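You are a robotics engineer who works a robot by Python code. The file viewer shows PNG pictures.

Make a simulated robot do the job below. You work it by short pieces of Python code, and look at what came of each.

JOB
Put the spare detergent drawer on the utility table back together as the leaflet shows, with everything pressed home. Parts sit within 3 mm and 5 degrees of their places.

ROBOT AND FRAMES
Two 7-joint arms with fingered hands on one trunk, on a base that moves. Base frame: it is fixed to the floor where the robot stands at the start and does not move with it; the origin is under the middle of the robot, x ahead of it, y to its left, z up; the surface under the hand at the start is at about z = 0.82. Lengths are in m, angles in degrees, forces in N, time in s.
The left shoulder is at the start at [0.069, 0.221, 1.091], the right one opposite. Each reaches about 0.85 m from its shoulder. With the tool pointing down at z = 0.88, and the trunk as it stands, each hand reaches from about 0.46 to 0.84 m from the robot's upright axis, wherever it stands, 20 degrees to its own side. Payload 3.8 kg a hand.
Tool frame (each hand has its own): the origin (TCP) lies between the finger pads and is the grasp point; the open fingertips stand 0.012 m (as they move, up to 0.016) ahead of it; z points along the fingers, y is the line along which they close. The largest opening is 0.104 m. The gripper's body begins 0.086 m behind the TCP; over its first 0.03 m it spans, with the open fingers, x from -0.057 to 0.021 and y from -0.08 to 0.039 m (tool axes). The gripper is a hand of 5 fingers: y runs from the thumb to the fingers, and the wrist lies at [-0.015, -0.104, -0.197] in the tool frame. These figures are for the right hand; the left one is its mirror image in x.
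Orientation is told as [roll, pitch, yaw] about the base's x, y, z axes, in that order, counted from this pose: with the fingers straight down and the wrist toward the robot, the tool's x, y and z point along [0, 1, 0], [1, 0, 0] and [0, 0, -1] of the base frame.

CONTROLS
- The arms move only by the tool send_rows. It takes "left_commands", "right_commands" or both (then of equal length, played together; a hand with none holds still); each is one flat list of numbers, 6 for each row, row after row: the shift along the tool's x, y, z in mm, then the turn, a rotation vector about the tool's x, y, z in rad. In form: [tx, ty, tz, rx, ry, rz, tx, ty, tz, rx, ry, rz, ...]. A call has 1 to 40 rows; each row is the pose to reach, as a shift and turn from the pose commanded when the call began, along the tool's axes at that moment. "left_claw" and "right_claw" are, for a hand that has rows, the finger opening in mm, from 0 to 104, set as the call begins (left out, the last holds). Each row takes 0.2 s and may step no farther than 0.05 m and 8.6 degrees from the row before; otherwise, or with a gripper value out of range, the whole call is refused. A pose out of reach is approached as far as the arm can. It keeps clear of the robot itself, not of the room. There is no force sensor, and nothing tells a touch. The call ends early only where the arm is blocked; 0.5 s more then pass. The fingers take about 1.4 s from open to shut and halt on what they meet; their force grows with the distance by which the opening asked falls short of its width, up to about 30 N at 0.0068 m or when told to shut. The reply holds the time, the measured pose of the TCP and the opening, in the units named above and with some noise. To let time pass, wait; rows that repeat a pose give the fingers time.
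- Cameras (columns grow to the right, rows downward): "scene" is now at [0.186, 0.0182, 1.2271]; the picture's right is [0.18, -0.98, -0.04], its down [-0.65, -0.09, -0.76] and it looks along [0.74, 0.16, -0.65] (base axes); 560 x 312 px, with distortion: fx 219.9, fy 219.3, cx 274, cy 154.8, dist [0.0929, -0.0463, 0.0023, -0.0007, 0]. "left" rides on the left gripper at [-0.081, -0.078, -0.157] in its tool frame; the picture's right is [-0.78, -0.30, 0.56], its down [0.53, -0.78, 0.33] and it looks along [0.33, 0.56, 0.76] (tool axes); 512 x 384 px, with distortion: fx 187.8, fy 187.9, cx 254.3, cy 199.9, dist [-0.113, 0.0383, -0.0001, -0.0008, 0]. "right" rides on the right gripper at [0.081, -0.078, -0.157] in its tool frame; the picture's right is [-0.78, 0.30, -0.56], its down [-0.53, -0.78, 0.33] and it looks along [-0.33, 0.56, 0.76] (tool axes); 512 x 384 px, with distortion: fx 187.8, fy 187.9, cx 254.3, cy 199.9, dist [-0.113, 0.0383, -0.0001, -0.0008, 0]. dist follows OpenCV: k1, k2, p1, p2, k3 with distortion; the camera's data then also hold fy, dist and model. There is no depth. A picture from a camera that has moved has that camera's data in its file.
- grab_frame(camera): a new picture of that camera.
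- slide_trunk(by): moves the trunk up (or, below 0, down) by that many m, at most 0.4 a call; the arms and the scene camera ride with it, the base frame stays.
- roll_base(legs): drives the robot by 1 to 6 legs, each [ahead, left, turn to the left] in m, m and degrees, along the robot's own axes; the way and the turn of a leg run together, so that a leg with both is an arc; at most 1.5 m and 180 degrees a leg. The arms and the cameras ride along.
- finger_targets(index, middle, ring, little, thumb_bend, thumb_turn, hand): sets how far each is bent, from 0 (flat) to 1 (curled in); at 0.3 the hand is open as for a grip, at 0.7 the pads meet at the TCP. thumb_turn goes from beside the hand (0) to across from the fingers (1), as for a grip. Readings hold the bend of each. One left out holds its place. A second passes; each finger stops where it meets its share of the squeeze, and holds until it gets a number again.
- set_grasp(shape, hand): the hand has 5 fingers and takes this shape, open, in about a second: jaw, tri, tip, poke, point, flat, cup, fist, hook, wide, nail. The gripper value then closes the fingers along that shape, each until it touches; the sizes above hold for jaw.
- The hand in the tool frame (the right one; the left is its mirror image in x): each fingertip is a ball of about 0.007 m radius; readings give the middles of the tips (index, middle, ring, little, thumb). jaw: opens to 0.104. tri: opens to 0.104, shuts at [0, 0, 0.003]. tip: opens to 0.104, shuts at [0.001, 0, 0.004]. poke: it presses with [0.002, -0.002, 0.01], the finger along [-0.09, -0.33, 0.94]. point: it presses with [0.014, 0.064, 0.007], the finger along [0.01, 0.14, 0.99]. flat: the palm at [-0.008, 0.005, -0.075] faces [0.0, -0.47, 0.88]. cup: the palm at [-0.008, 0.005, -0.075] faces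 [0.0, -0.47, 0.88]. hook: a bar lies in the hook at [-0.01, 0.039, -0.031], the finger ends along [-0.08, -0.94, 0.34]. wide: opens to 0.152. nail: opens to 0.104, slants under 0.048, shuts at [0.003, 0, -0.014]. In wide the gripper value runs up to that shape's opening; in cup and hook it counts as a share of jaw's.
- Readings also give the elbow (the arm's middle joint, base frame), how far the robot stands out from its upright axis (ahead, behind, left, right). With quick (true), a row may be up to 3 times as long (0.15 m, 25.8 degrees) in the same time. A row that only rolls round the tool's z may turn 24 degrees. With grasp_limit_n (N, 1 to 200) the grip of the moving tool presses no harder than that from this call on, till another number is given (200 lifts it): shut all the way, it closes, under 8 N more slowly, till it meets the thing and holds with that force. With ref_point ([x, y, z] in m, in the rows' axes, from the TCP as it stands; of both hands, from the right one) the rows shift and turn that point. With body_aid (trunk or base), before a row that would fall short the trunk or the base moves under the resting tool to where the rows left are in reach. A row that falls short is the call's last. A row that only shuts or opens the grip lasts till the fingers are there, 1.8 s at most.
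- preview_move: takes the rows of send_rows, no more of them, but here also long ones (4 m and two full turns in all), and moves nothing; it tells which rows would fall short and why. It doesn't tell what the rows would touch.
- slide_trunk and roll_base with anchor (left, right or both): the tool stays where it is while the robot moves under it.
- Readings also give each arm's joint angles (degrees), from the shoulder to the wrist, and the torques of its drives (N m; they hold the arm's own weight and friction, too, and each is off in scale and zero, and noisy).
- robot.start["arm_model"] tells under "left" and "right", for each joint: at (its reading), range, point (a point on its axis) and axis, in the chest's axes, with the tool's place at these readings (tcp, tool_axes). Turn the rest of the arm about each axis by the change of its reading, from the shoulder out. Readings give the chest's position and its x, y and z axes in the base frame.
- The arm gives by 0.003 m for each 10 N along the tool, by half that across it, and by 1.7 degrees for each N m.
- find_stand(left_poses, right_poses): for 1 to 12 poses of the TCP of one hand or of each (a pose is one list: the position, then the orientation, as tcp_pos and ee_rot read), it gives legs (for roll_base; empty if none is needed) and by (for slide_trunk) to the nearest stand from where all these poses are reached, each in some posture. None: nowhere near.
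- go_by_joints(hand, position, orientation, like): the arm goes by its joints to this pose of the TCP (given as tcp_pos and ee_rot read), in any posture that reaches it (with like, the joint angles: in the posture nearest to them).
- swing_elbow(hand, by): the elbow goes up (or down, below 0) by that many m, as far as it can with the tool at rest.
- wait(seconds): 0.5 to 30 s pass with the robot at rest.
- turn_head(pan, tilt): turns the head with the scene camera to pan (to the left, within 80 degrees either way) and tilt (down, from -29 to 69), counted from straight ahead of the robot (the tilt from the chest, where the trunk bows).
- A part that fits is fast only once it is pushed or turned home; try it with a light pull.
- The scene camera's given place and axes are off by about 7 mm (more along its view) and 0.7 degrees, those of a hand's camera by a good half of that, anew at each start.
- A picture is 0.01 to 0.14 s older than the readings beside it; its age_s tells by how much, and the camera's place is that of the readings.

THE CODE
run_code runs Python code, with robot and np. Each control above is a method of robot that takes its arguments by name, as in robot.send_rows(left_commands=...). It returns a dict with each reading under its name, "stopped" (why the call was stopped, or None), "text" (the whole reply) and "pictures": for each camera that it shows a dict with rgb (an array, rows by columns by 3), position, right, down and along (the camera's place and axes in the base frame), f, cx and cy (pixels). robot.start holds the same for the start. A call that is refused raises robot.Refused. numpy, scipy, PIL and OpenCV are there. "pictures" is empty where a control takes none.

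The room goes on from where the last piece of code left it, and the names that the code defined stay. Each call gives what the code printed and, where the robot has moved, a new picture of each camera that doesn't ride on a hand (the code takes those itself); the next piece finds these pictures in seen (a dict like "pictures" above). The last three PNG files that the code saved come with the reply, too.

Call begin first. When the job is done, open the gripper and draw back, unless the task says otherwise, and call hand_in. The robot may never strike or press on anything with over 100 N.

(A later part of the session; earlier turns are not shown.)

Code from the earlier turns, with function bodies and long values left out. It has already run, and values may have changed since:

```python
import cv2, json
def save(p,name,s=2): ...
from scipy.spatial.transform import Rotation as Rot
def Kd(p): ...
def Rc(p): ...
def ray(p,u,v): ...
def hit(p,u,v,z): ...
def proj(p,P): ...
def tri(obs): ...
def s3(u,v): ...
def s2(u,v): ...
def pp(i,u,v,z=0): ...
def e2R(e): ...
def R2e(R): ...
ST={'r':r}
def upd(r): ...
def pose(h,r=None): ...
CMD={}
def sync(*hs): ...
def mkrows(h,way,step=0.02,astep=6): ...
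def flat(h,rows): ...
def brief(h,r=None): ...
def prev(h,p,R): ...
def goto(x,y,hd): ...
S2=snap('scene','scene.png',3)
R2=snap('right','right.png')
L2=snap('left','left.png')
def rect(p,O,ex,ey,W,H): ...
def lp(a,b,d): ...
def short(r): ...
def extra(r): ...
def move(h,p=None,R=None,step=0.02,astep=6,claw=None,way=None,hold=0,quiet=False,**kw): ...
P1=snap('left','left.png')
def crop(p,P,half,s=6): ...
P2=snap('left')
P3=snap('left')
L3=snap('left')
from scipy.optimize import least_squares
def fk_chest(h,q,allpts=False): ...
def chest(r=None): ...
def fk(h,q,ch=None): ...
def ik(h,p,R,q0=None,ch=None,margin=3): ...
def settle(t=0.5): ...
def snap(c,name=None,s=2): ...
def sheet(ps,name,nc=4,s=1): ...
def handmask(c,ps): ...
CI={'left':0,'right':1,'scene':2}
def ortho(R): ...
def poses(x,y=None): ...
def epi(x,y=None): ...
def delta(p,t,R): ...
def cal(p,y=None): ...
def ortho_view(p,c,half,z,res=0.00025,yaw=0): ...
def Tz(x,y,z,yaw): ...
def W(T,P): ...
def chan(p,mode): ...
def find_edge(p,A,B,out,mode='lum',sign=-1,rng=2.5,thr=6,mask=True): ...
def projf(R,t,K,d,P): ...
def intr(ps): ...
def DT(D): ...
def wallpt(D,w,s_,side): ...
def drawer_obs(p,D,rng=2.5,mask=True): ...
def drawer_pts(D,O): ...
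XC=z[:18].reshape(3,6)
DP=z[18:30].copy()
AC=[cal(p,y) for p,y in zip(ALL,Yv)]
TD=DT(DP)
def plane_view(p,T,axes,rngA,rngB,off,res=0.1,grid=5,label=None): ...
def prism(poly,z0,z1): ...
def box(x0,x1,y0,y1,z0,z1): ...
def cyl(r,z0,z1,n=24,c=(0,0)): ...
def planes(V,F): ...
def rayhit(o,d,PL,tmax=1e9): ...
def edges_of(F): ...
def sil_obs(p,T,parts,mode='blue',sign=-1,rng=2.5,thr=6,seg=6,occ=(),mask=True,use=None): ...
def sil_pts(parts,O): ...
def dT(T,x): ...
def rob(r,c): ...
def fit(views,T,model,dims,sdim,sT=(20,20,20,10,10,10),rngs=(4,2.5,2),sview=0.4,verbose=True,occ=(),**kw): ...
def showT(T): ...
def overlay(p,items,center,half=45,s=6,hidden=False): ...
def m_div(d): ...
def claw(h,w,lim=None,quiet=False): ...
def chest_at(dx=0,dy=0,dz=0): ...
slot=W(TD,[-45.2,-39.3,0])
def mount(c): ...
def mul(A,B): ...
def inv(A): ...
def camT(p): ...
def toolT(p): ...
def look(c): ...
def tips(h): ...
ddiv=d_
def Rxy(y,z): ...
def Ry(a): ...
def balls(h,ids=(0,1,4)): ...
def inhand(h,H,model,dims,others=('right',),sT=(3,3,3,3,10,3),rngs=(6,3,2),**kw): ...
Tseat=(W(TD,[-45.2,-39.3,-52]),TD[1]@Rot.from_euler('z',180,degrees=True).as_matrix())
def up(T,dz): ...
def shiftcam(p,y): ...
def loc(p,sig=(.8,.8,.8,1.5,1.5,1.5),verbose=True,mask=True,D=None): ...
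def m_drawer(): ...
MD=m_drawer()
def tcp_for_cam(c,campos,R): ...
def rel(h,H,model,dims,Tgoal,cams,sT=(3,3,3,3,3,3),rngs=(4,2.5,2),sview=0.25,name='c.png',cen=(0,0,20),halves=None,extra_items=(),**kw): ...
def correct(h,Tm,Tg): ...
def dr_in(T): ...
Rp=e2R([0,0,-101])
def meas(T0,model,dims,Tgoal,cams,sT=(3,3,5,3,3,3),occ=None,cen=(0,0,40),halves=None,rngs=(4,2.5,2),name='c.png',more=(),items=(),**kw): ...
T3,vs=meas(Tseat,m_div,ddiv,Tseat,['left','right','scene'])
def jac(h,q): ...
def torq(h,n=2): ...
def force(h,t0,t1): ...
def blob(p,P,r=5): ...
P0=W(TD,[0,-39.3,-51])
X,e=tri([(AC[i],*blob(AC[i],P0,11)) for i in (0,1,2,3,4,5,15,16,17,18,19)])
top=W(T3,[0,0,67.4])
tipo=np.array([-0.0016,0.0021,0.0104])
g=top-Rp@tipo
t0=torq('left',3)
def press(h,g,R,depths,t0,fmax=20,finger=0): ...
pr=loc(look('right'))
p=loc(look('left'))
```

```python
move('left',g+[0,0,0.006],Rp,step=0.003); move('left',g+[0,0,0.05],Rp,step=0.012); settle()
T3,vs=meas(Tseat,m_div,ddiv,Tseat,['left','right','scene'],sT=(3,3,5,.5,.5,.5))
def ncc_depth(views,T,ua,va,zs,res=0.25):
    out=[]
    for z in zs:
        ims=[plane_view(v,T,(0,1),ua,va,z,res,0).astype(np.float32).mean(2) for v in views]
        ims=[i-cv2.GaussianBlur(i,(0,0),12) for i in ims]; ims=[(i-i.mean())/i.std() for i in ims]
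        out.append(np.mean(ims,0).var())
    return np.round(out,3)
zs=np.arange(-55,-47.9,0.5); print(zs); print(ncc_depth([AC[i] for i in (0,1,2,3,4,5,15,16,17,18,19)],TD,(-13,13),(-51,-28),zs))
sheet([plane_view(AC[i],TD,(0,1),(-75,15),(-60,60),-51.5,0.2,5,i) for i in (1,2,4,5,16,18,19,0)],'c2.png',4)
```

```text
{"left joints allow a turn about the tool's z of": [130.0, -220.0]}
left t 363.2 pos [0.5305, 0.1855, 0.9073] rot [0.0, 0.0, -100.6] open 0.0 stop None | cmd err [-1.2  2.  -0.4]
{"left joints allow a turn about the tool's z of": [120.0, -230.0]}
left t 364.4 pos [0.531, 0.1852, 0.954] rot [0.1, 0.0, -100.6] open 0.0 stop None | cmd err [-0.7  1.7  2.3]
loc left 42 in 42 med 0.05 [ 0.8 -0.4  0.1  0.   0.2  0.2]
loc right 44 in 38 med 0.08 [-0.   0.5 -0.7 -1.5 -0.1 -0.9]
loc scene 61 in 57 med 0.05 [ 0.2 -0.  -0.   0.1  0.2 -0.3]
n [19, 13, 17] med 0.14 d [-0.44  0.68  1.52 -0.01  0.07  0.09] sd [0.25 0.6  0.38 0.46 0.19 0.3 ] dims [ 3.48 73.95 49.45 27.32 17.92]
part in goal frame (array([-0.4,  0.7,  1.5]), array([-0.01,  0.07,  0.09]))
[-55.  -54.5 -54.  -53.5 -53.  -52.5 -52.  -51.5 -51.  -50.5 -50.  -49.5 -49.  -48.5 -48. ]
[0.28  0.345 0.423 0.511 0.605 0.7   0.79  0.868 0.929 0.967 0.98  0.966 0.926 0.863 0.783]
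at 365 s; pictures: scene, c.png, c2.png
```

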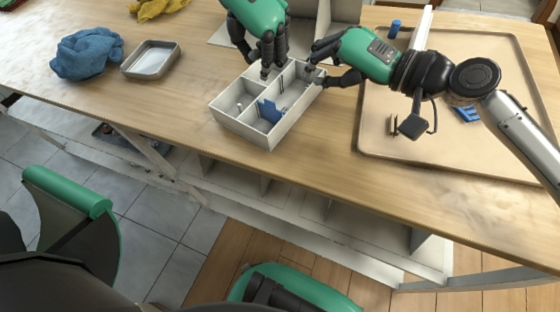

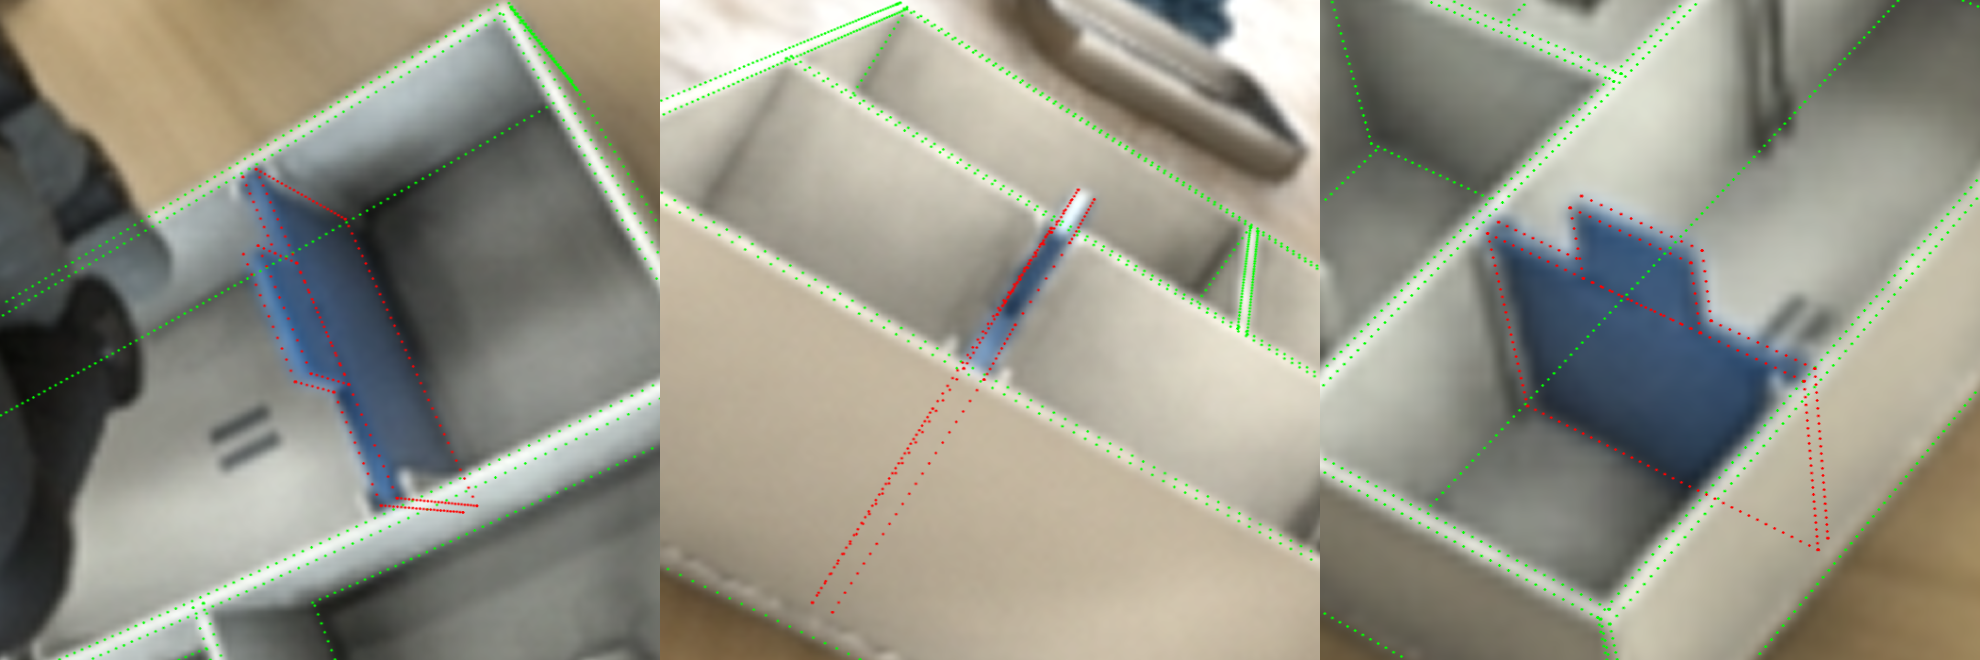

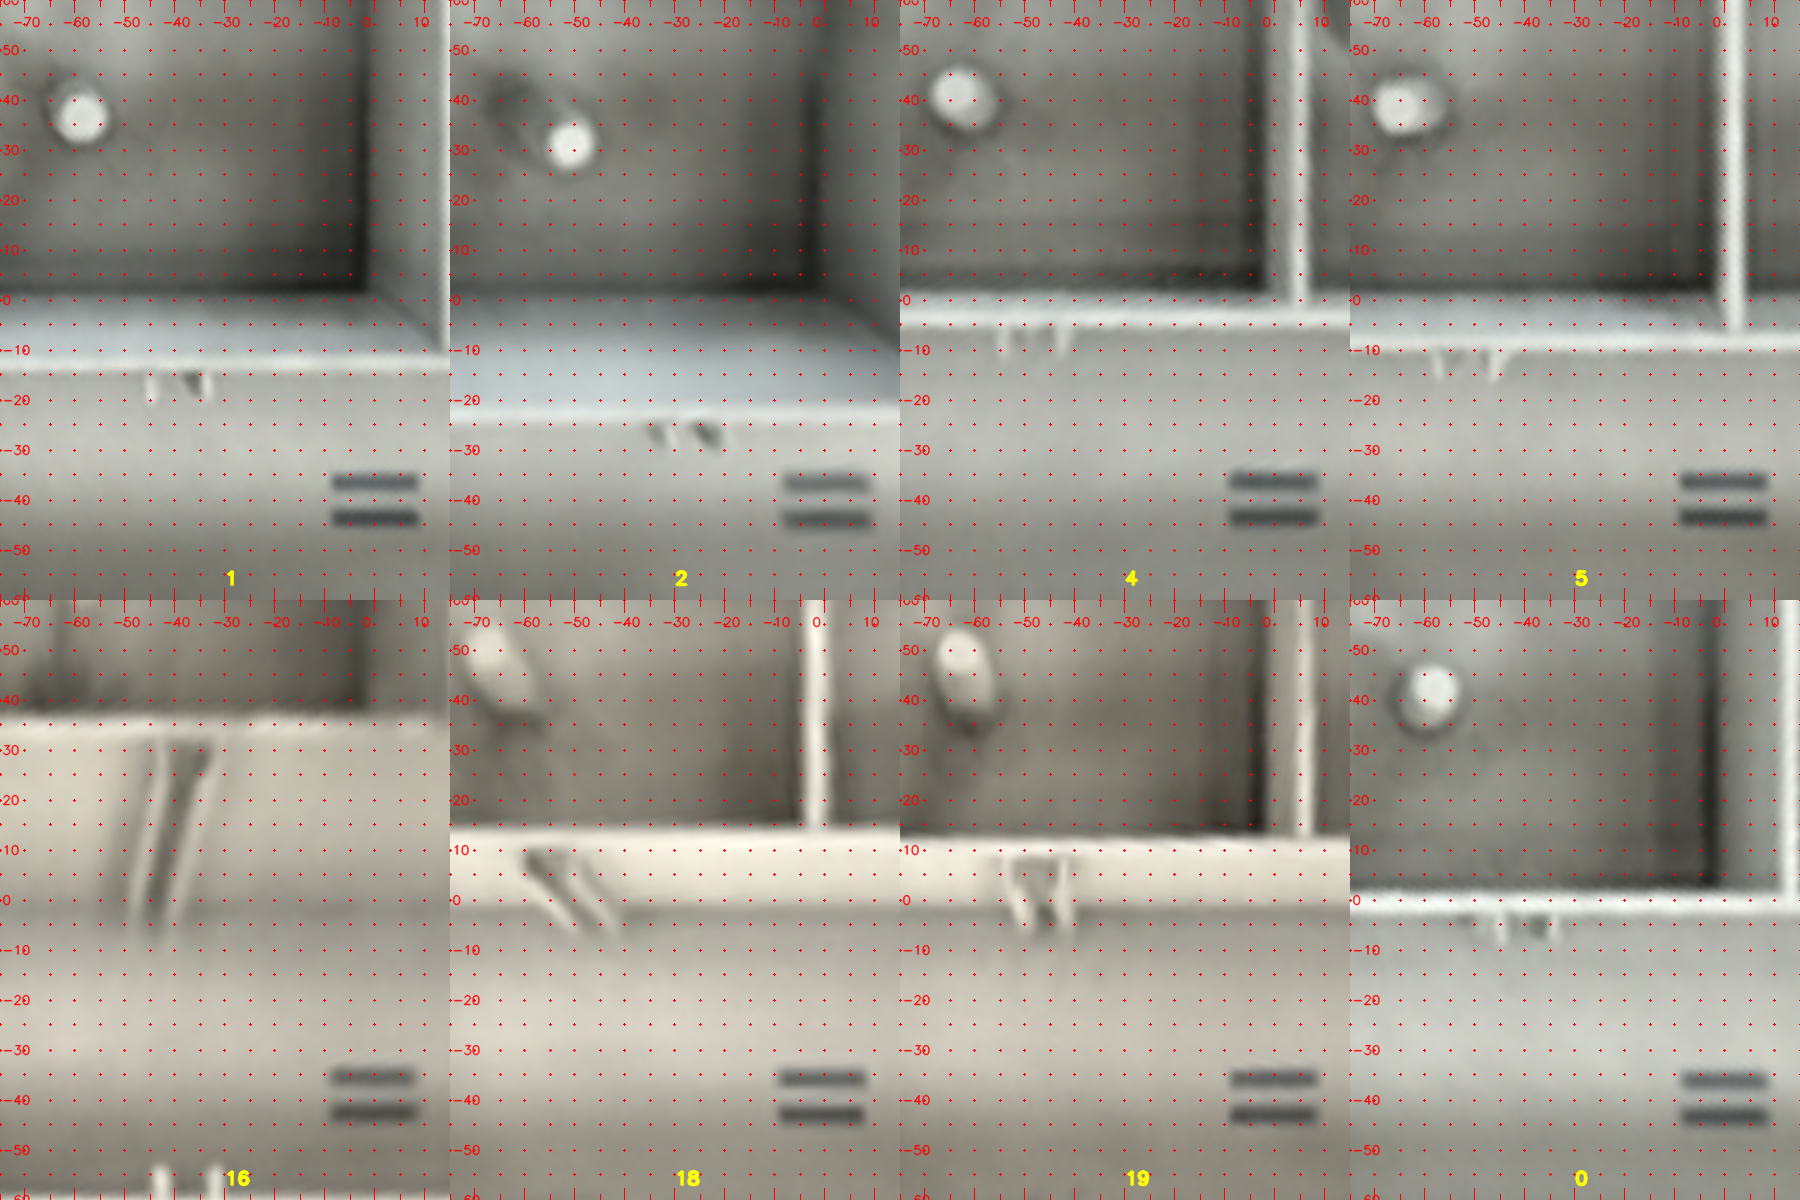

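```python
move('right',[0.62,-0.05,0.99],[0,-35,60],step=0.025)
move('left',[0.58,0.36,1.02],[0,-5,-50],step=0.03)
def bright(p,P,r=6):
    u,v=proj(p,P)[0]; g=chan(p,'lum'); x0,y0=int(round(u)),int(round(v)); s_=g[y0-r:y0+r+1,x0-r:x0+r+1]
    w=np.clip(s_-(0.7*s_.max()+0.3*np.median(s_)),0,None); yy,xx=np.mgrid[-r:r+1,-r:r+1]; return x0+(w*xx).sum()/w.sum(),y0+(w*yy).sum()/w.sum()
P0=W(TD,[-61,39.3,-24]); X,e=tri([(AC[i],*bright(AC[i],P0)) for i in (0,1,2,3,4,5,6,15,16,18,19)]); post=TD[1].T@(X-TD[0])*1000; print(post,e)
def m_cap(d): return [cyl(d[0]/2,0,d[1],16)]
Tcap=Tz(0.905,-0.002,0.8247,0)
vc=[AC[i] for i in (0,1,2,4,5,7,9,12,20,21,22)]
Tcap,dcap=fit(vc,Tcap,m_cap,[22,34],[3,5],sT=(20,20,1,.05,.05,.01),rngs=(6,3,2),seg=10); print(showT(Tcap))
ims=[overlay(v,[(Tcap,m_cap(dcap),(255,0,0))],W(Tcap,[0,0,17]),20,10) for v in vc[:8]]
ims+=[overlay(AC[i],[(TD,[cyl(4,-50,post[2],12,post[:2])],(255,0,0))],W(TD,post+[0,0,-10]),20,10) for i in (2,6,15,19)]
sheet(ims,'c.png',4)
sheet([ortho_view(AC[i],(0.715,-0.185),(0.08,0.08),0.835,0.00027,0) for i in (7,9,10,11,12,20)],'c2.png',3)
```

```text
{"right joints allow a turn about the tool's z of": [160.0, -170.0]}
right t 367.1 pos [0.6198, -0.051, 0.9883] rot [0.1, -35.0, 60.1] open 0.0096 stop None | cmd err [-0.2 -1.  -1.7]
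{"left joints allow a turn about the tool's z of": [100.0, -210.0]}
left t 369.3 pos [0.5796, 0.3606, 1.0209] rot [0.1, -5.5, -49.8] open 0.0 stop None | cmd err [-0.4  0.6  0.9]
[-59.8362  39.1616 -19.6998] [array([0. , 0.2]), array([-0.1,  0.3]), array([-0.1, -0. ]), array([-0.1,  0.2]), array([-0.2, -0.3]), array([-0.1,  0.2]), array([0.6, 0.4]), array([-0.1,  0.1]), array([0.4, 0.1]), array([-0.1,  0.1]), array([-0.1,  0.1])]
n [18, 18, 15, 10, 22, 16, 11, 20, 14, 17, 14] med 0.09 d [ 6.92  4.84  0.8   0.   -0.    0.  ] sd [0.41 0.2  0.34 0.05 0.05 0.01] dims [20.84 37.65]
(array([911.9,   2.8, 825.5]), array([ 0., -0.,  0.]))
at 369 s; pictures: scene, c.png, c2.png
```

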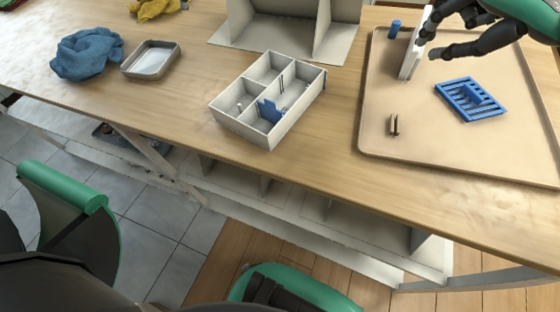

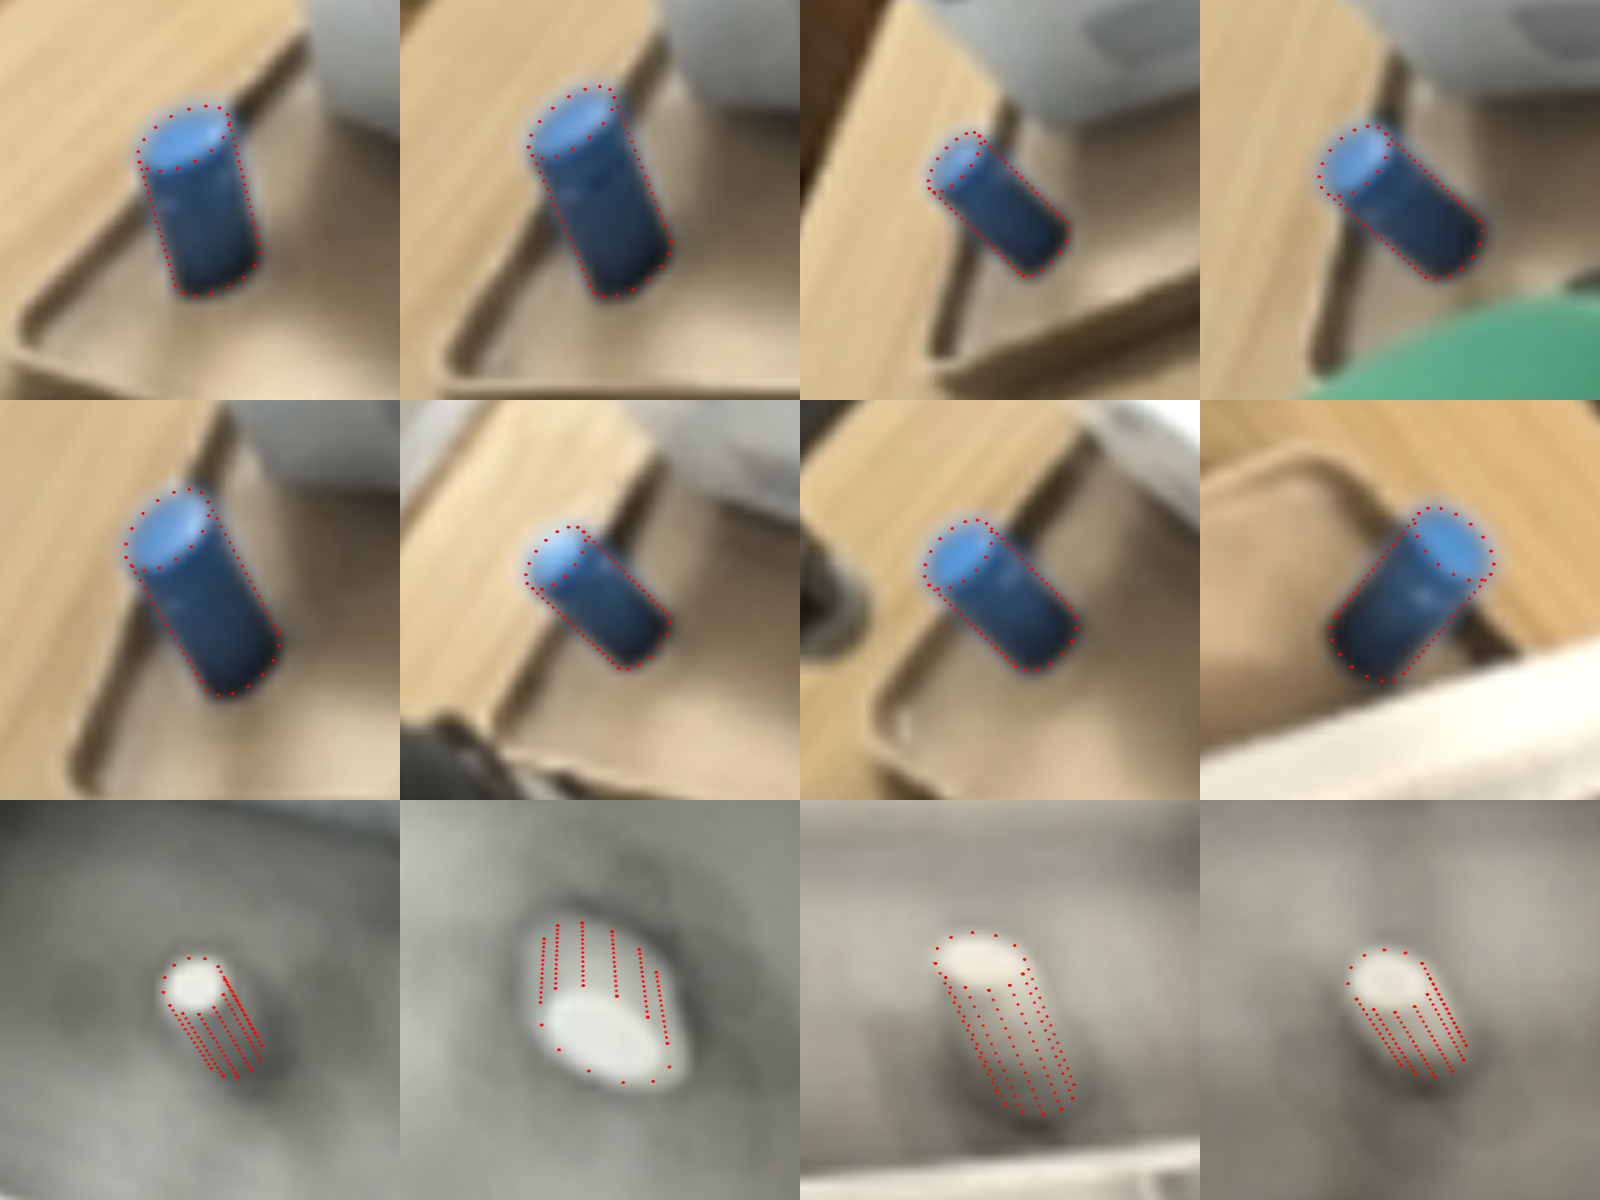

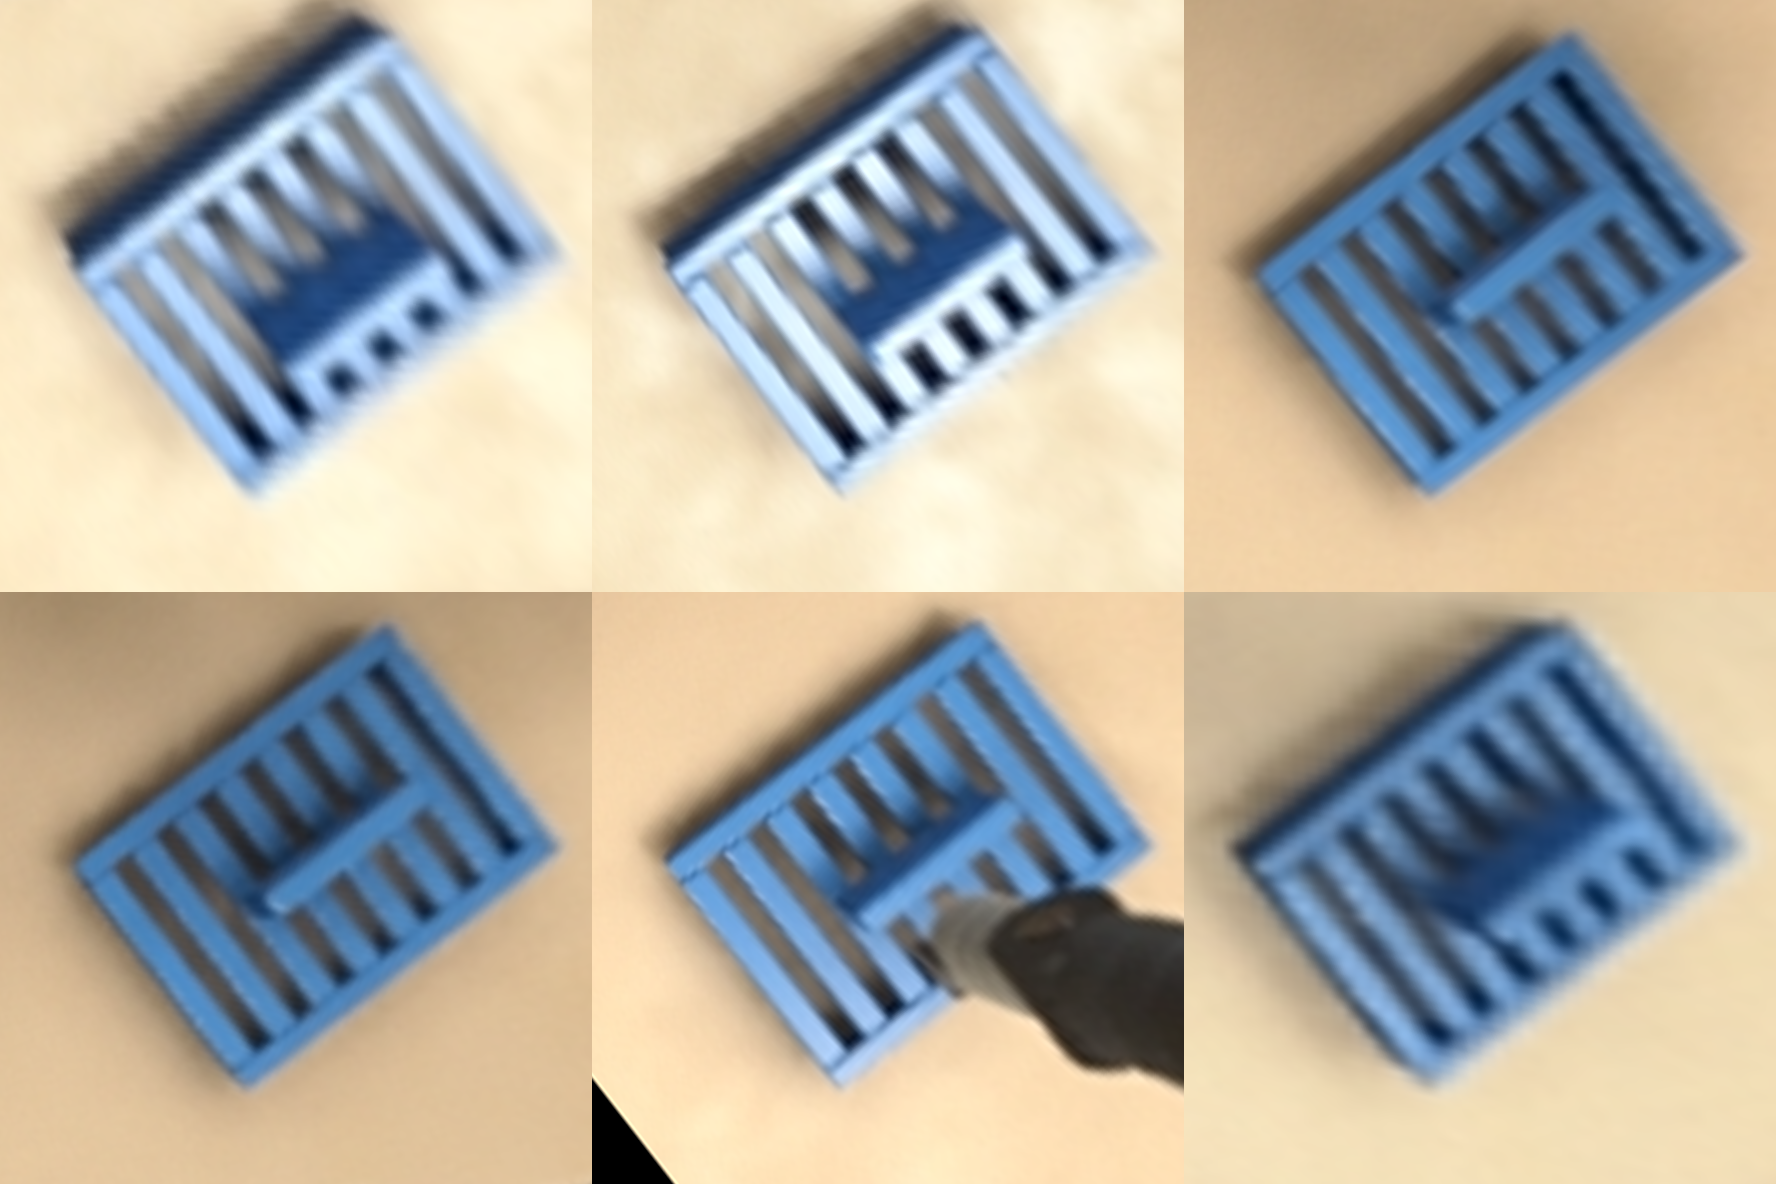

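```python
OLD=[cal(dict(p,cam='scene')) if False else p for p in ()]
def calold(p,c):
    t,G=np.array(p['position']),ortho(Rc(p)); x=XC[CI[c]]; R=G@Rot.from_rotvec(x[3:]*1e-3).as_matrix()
    return dict(p,cam=c,position=t+G@x[:3]*1e-3,right=R[:,0],down=R[:,1],along=R[:,2])
FP=[calold(p,'left') for p in (P1,P2,P3,L2,L3)]+[calold(R2,'right'),calold(S2,'scene')]
sheet([ortho_view(v,(0.84,-0.05),(0.12,0.05),0.895,0.00026,0) for v in [AC[i] for i in (0,7,9,10,11,12,20,22)]+FP[:2]],'c.png',2)
# stand corners
def c_(i,u,v,nc,s=1.25): return ((u-640*(i%nc)+.5)/s-.5,(v-480*(i//nc)+.5)/s-.5)
print('top right',tri([(AC[0],*c_(0,383,5,3)),(AC[15],*c_(5,1771,619,3)),(AC[16],*c_(0,580,264,2)),(AC[19],*c_(3,1156,716,2))]))
print('top left',tri([(AC[1],*c_(1,697,287,3)),(AC[16],*c_(0,443,4,2)),(AC[0],*c_(0,155,250,3))]))
print('gusset R top',tri([(AC[0],*c_(0,339,101,3)),(AC[1],*c_(1,913,55,3)),(AC[14],*c_(4,974,536,3)),(AC[11],*c_(1,905,-8,3))][:3]))
print('gusset R foot',tri([(AC[0],*c_(0,408,207,3)),(AC[1],*c_(1,1015,171,3)),(AC[14],*c_(4,885,645,3)),(AC[11],*c_(1,848,93,3))]))
print('gusset L top',tri([(AC[16],*c_(0,433,85,2)),(AC[18],*c_(2,429,561,2)),(AC[6],*c_(0,243,172,2))]))
print('gusset L foot',tri([(AC[16],*c_(0,334,146,2)),(AC[18],*c_(2,333,657,2)),(AC[6],*c_(0,357,243,2))]))
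print('plate NR',tri([(AC[0],*c_(0,453,182,3)),(AC[1],*c_(1,1054,133,3)),(AC[14],*c_(4,913,684,3)),(AC[11],*c_(1,858,130,3))]))
print('plate NL',tri([(AC[16],*c_(0,325,119,2)),(AC[18],*c_(2,320,625,2)),(AC[6],*c_(0,328,268,2))]))
```

```text
top right (array([0.8023, 0.0922, 1.0844]), [array([ 0.1, -1.1]), array([-0.1, -0.3]), array([-1.3,  0.2]), array([ 0.2, -0.1])])
top left (array([0.7905, 0.5067, 1.0839]), [array([ 0.3, -2.8]), array([-0.7,  1. ]), array([-1.2,  1.7])])
gusset R top (array([0.8328, 0.175 , 1.0264]), [array([-0. ,  0.5]), array([-0.6, -1. ]), array([-0.2,  0.5])])
gusset R foot (array([0.7772, 0.1768, 0.8227]), [array([ 0.1, -0.9]), array([-0.5,  0.7]), array([ 0.6, -0.4]), array([-1.2,  0.4])])
gusset L top (array([0.8357, 0.441 , 1.022 ]), [array([ 0.2, -0.7]), array([0.3, 1. ]), array([0. , 0.4])])
gusset L foot (array([0.7637, 0.4288, 0.8234]), [array([0.4, 0.7]), array([-0.2, -0.8]), array([0.2, 0.3])])
plate NR (array([0.7672, 0.0925, 0.8192]), [array([-0.7, -1.9]), array([-0.6,  0.7]), array([-0.2,  0.6]), array([-1.6,  0.1])])
plate NL (array([0.7521, 0.5064, 0.8235]), [array([-0. , -0.3]), array([0.2, 0.4]), array([-0.1,  0.1])])
at 369 s; pictures: c.png
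```

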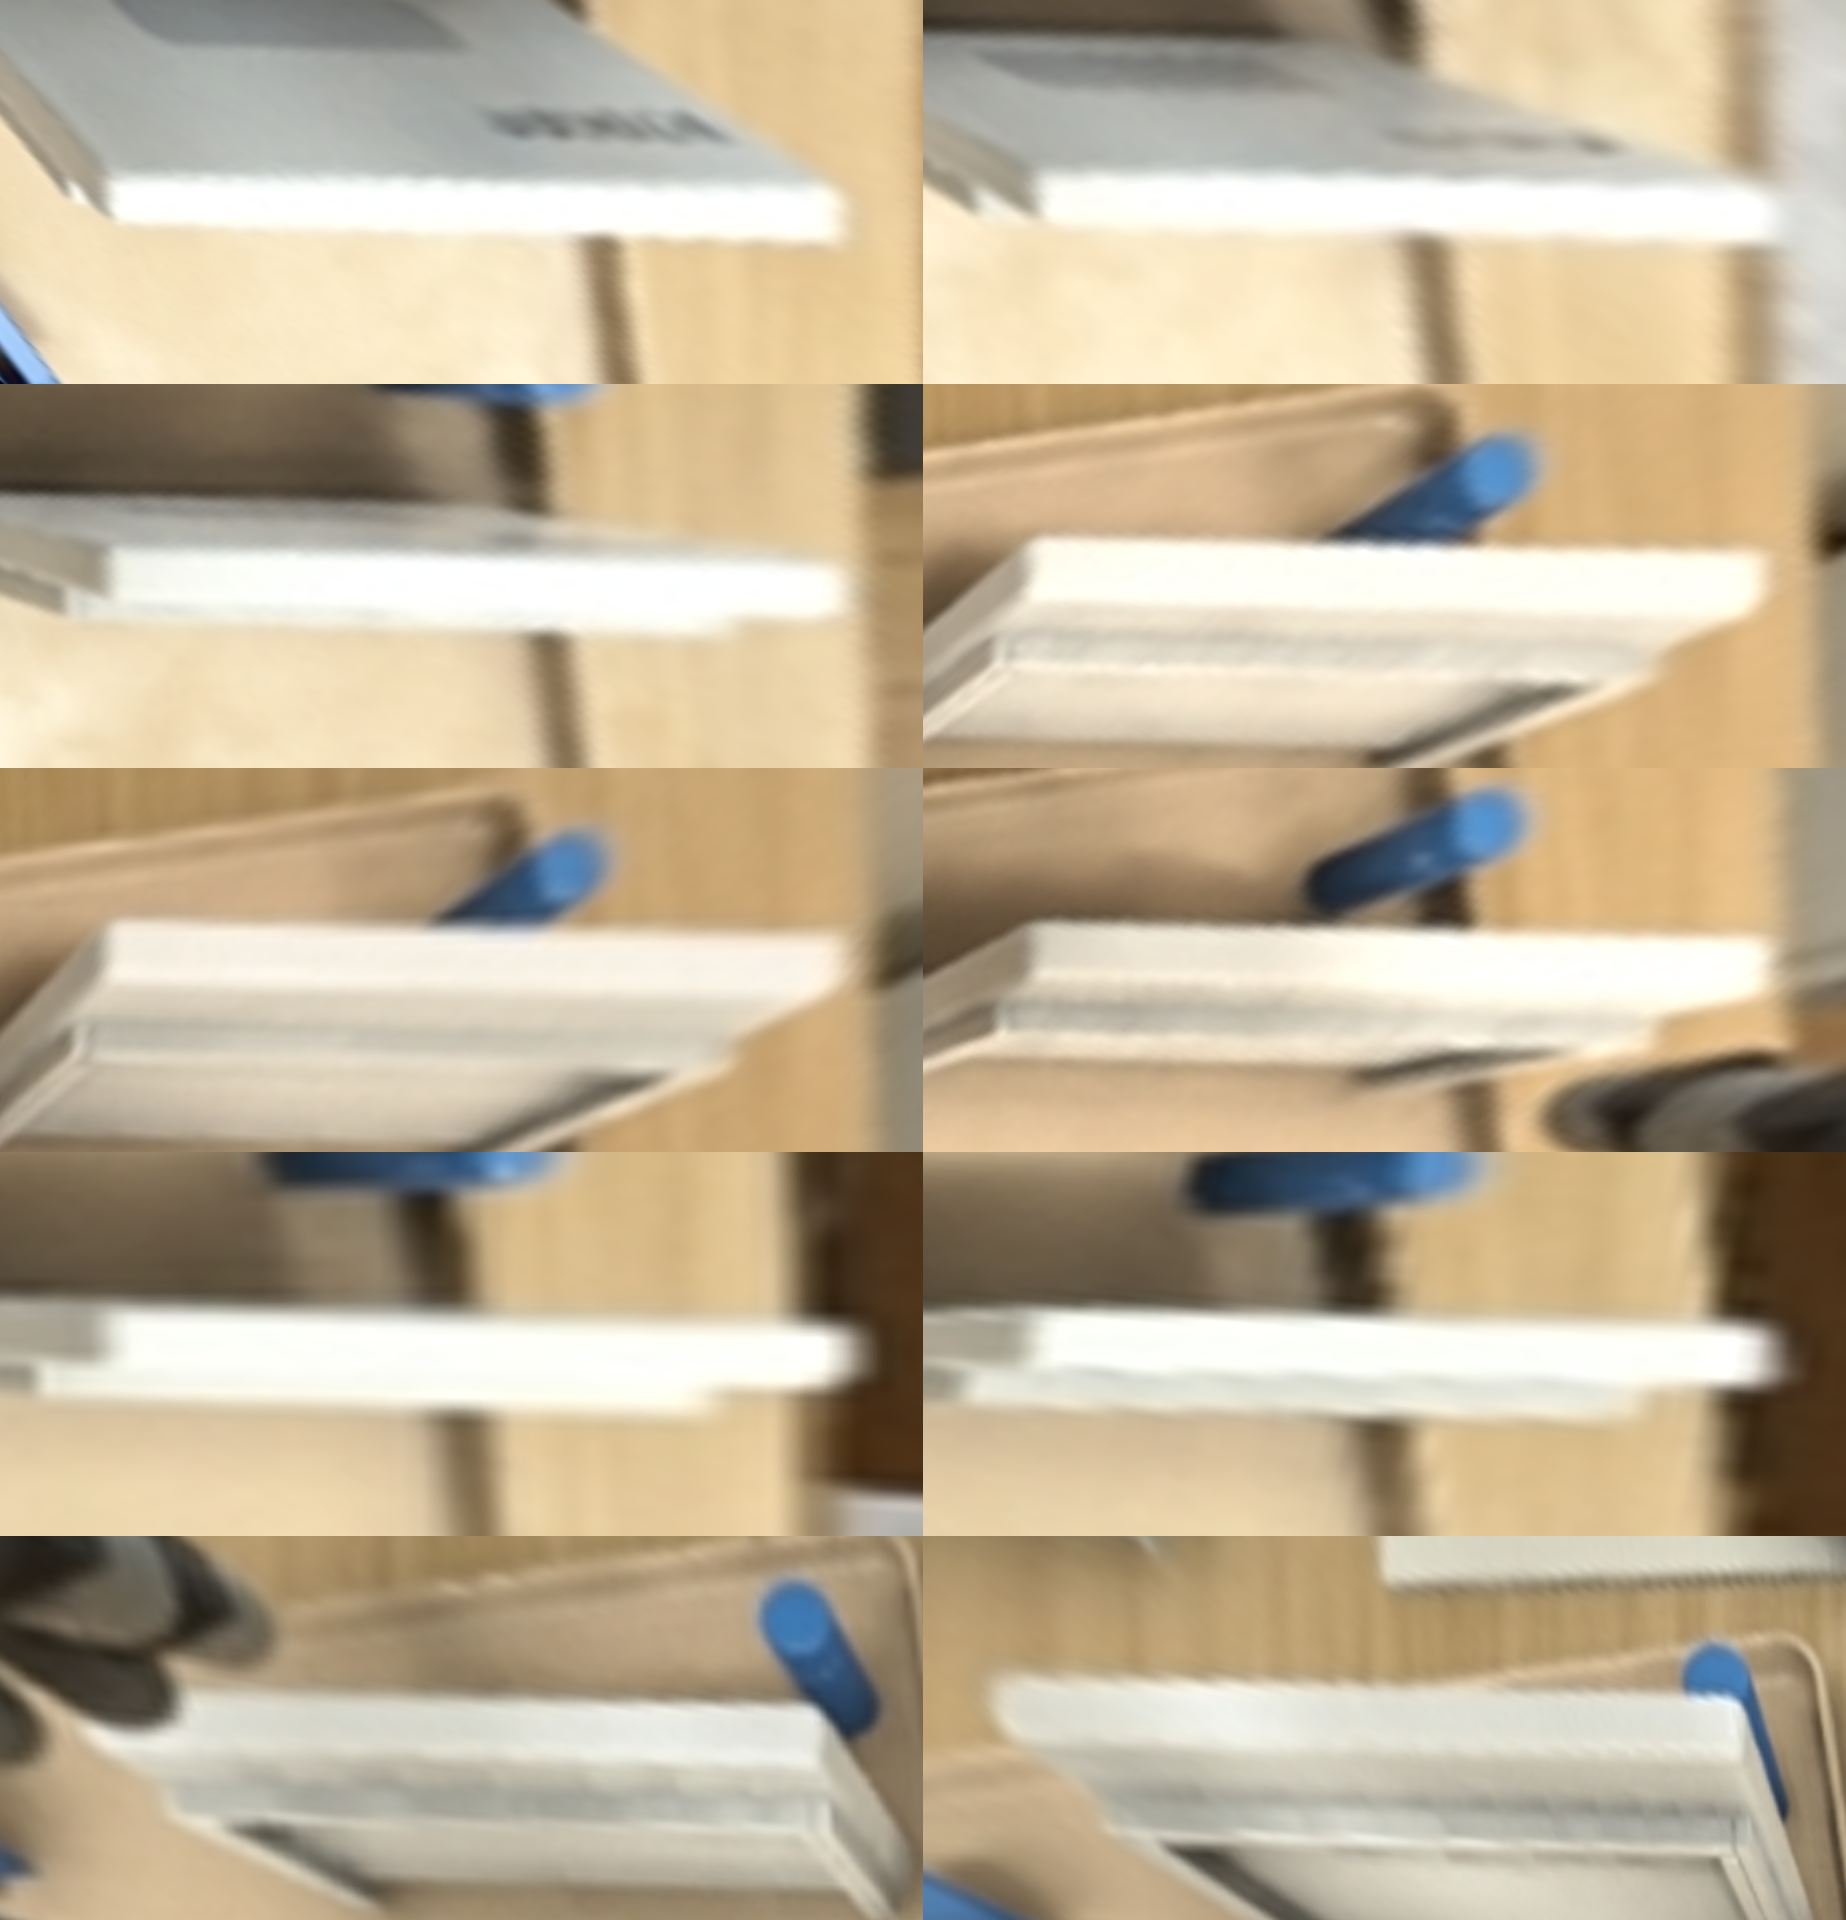

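```python
for e_ in ([0,0,15],[0,0,5]):
    print(robot.find_stand(left_poses=[[0.912,0.003,0.858]+e_,[0.912,0.003,0.94]+e_])['text'])
print(robot.find_stand(right_poses=[[0.843,-0.05,0.885,0,0,89],[0.843,-0.05,0.96,0,0,89]])['text'])
print(chest())
for d in [(0.035,-0.22,0),(0.05,-0.22,0),(0.05,-0.22,-0.05)]:
    q=[80,20,-50,60,60,-70,30]
    for p_,e_ in [([0.912,0.003,0.94],[0,0,15]),([0.912,0.003,0.858],[0,0,15])]:
        q,e=ik('left',np.array(p_),e_,q,chest_at(*d),1); print(d,np.round(q),round(e,1),fk('left',q,chest_at(*d))[2][3])
```

```text
legs: [[0.075, -0.15, 0.0], [0.0, 0.0, -15.0]]
by: -0.1
legs: [[0.075, -0.075, 0.0], [0.0, 0.0, -15.0]]
by: -0.1
legs: [[0.075, 0.0, 0.0], [0.0, 0.0, 15.0]]
by: -0.1
(array([ 0.1196, -0.0229,  1.1072]), array([[ 0.9801, -0.0046,  0.1985],
       [ 0.0045,  1.    ,  0.0011],
       [-0.1985, -0.0002,  0.9801]]))
(0.035, -0.22, 0) [ 98.  14. -60.  28.  45. -67.  28.] 0.0 [0.4823 0.0239 1.0948]
(0.035, -0.22, 0) [ 90.  14. -61.  27.  44. -59.  30.] 0.0 [0.4795 0.023  1.0578]
(0.05, -0.22, 0) [ 94.  20. -59.  41.  44. -71.  32.] 0.0 [0.4899 0.055  1.0772]
(0.05, -0.22, 0) [ 87.  20. -60.  41.  42. -63.  35.] 0.0 [0.4846 0.0552 1.0411]
(0.05, -0.22, -0.05) [ 99.  18. -58.  37.  45. -74.  30.] 0.0 [0.493  0.0457 1.0553]
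(0.05, -0.22, -0.05) [ 91.  20. -60.  42.  44. -68.  34.] 0.0 [0.4876 0.0576 1.0127]
at 369 s; pictures: scene
```

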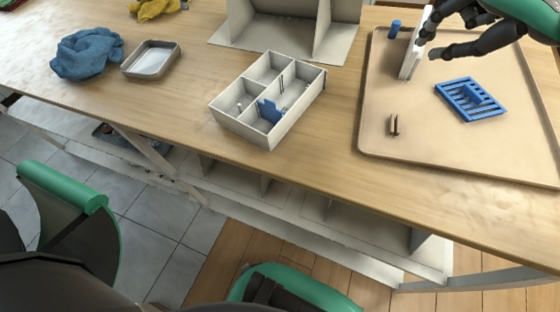

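```python
print(tri([(AC[3],*c_(3,492,566,3)),(AC[4],*c_(4,1235,643,3))]))
print(tri([(AC[3],*c_(3,493,642,3)),(AC[4],*c_(4,1170,712,3))]))
sheet([AC[3],AC[4],AC[8],AC[13]],'c.png',2,1.7)
```

```text
(array([ 0.2273, -0.1378,  0.6951]), [array([ 0.7, -3. ]), array([-3.3,  2.7])])
(array([ 0.2396, -0.1021,  0.489 ]), [array([ 0.3, -0.9]), array([-0.8,  0.7])])
at 369 s; pictures: c.png
```

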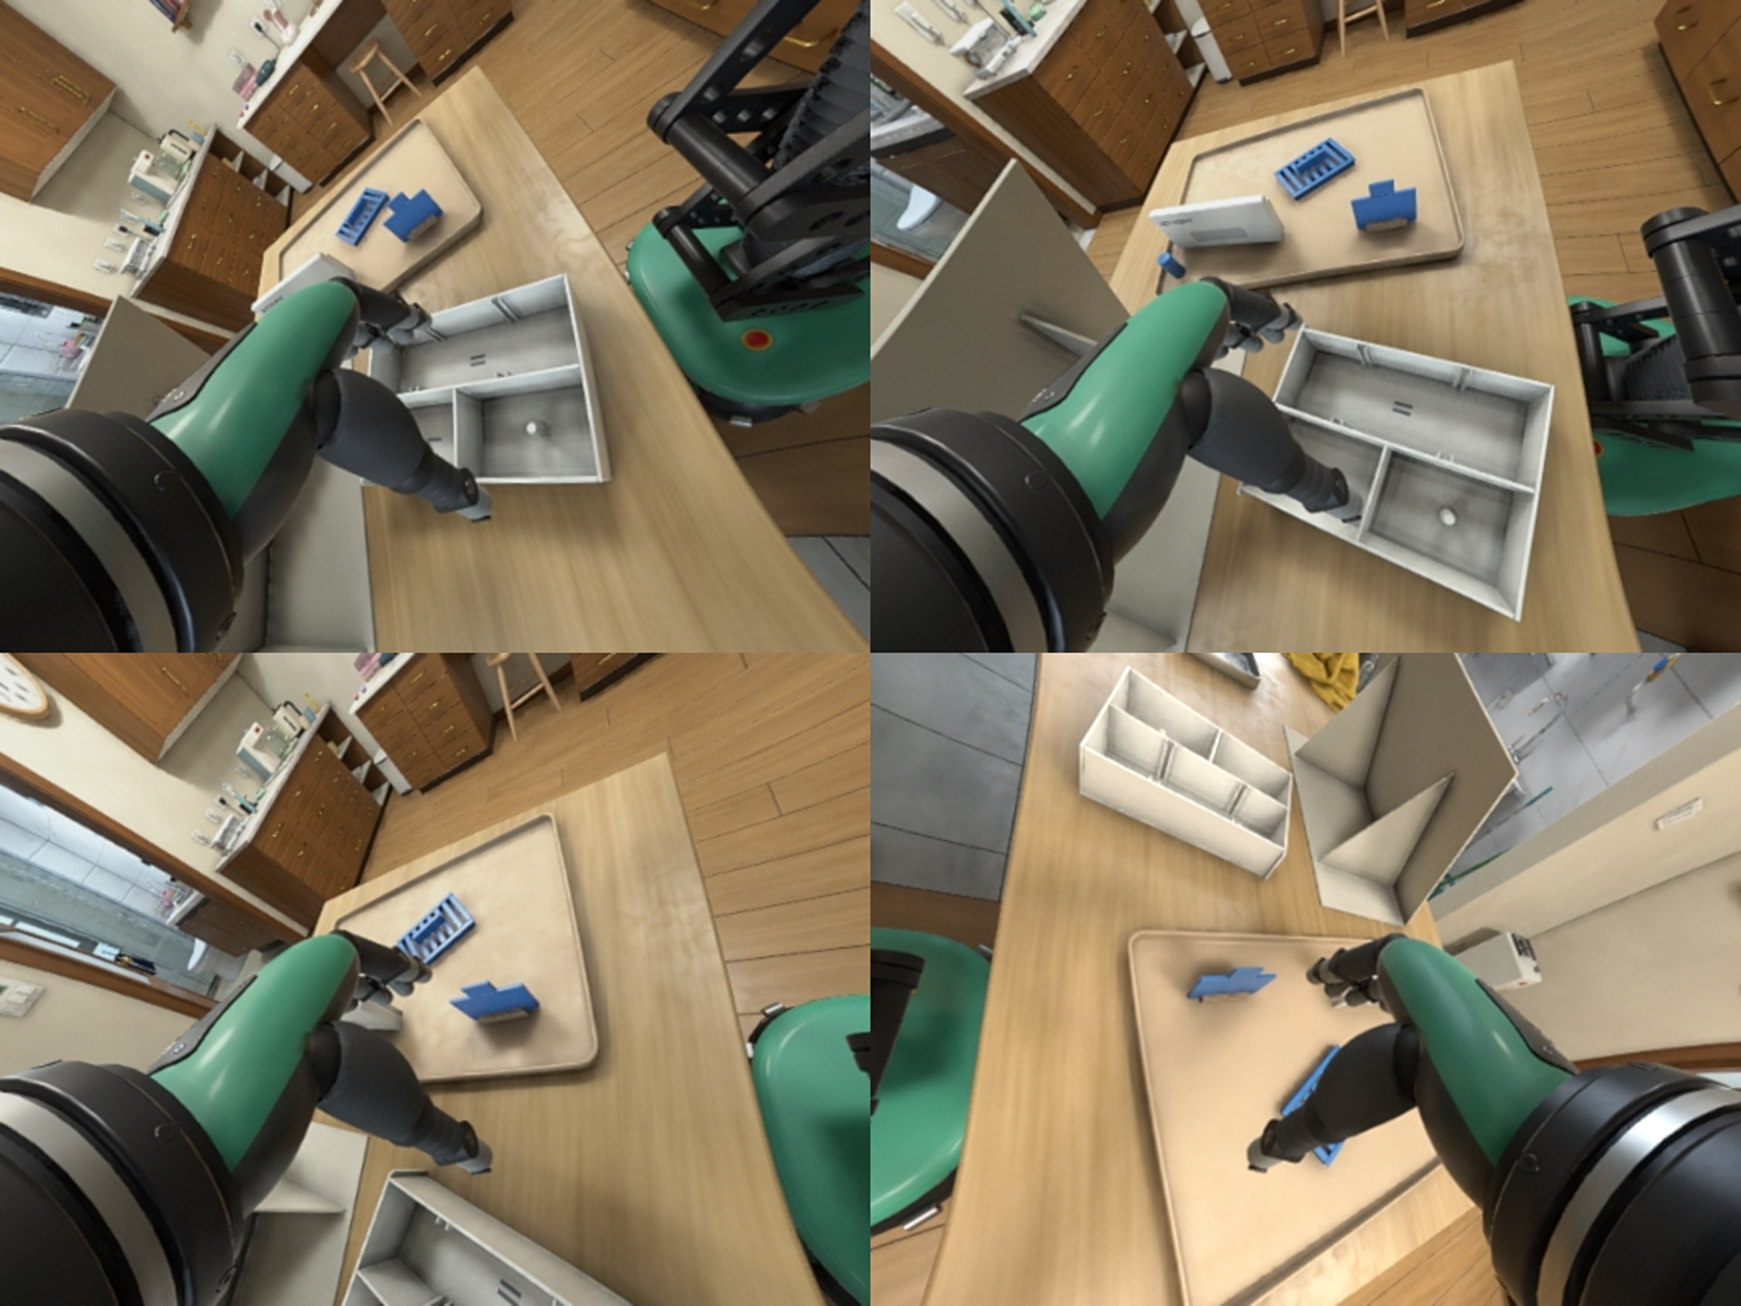

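```python
print(ST['r']['right_elbow'],ST['r']['left_elbow'])
goto(0.10,-0.24,0.5); goto(0.142,-0.24,0.5)
upd(robot.set_grasp(shape='tri',hand='left')); claw('left',38,lim=6)
upd(robot.turn_head(pan=30,tilt=38)); settle()
def find_drawer(views,D0,rngs=(6,3,2),sig=(15,15,3,2)):
    D=D0.copy(); nv=len(views); z=np.zeros(4+3*nv)
    def DD_(z): D=D0.copy(); D[:4]+=z[:4]; return D
    def vp(i,z): return dict(views[i],position=views[i]['position']+z[4+3*i:7+3*i]*1e-3)
    for v in views: chan(v,'b')
    for rng in rngs:
        OB=[drawer_obs(vp(i,z),DD_(z),rng) for i in range(nv)]
        def f(z): return np.concatenate([((proj(vp(i,z),drawer_pts(DD_(z),O))-O[:,3:5])*O[:,5:7]).sum(1)+D0[11] for i,O in enumerate(OB) if len(O)])
        z=least_squares(lambda z:np.r_[rob(f(z),.12*rng)/0.25,z[:4]/np.array(sig),z[4:]/0.6],z).x
    print('drawer',[len(o) for o in OB],'med',round(np.median(abs(f(z))),2),'shift',np.round(z[:4],2))
    return DD_(z)
vs=[look('scene'),look('left')]
D1=find_drawer(vs,DP)
brief('left')
```

```text
[0.3227, -0.4673, 1.0058] [0.1992, 0.4911, 1.1126]
None [0.1004, -0.2404, 0.1] 371.6
None [0.1466, -0.2387, 0.2] 373.2
tri 38 0.0378 [0.56, 0.56, 0.95, 0.96, 0.55, 1.0] [[-9.6, 25.7, 3.2], [9.2, 26.4, 4.3], [25.8, -6.2, -55.2], [36.9, -7.5, -60.1], [0.5, -27.4, 2.8]]
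drawer [66, 40] med 0.06 shift [-0.01 -0.29  0.02 -0.01]
left t 378.4 pos [0.6322, 0.1445, 1.0207] rot [0.0, -5.2, -49.7] open 0.0378 stop None | cmd err [ 1.7  0.2 -0.4]
at 378 s; pictures: scene
```

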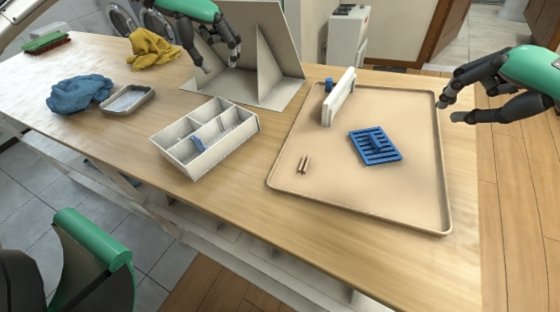

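```python
Rcg=e2R([0,0,15])
move('left',[0.72,-0.02,0.97],Rcg,step=0.025); print(ST['r']['left_elbow'],ST['r']['left_joint angles'])
print(prev('left',[0.912,0.003,0.93],Rcg)[:200])
move('left',[0.85,-0.005,0.94],Rcg,step=0.015); print(ST['r']['left_elbow'],ST['r']['left_joint angles'])
upd(robot.turn_head(pan=20,tilt=25)); settle(); p=look('left'); ps=look('scene'); save(ps,'scene.png',2.5); save(p,'left.png',2)
```

```text
{"left joints allow a turn about the tool's z of": [150.0, -130.0]}
left t 381.0 pos [0.724, -0.0211, 0.9698] rot [-0.1, -0.3, 14.7] open 0.0377 stop None | cmd err [ 4.  -1.1 -0.2]
[0.3904, 0.2095, 1.1579] [121.7, 55.2, -102.4, 108.2, 67.5, -76.4, 70.5]
every row is in reach
left fingertips at the last pose, as now bent (base frame): [[0.941, 0.001, 0.926], [0.936, 0.018, 0.926], [0.9, 0.025, 0.985], [0.896, 0.035, 0.991], [0.887, -0.004, 0.927]]
{"left joints allow a turn about the tool's z of": [70.0, -60.0]}
left t 383.4 pos [0.8512, -0.0049, 0.9395] rot [0.0, 0.0, 14.8] open 0.0377 stop None | cmd err [ 1.2  0.1 -0.5]
[0.4551, 0.135, 1.1396] [111.6, 36.9, -101.0, 71.0, 70.0, -64.6, 54.9]
at 385 s; pictures: scene, scene.png, left.png
```

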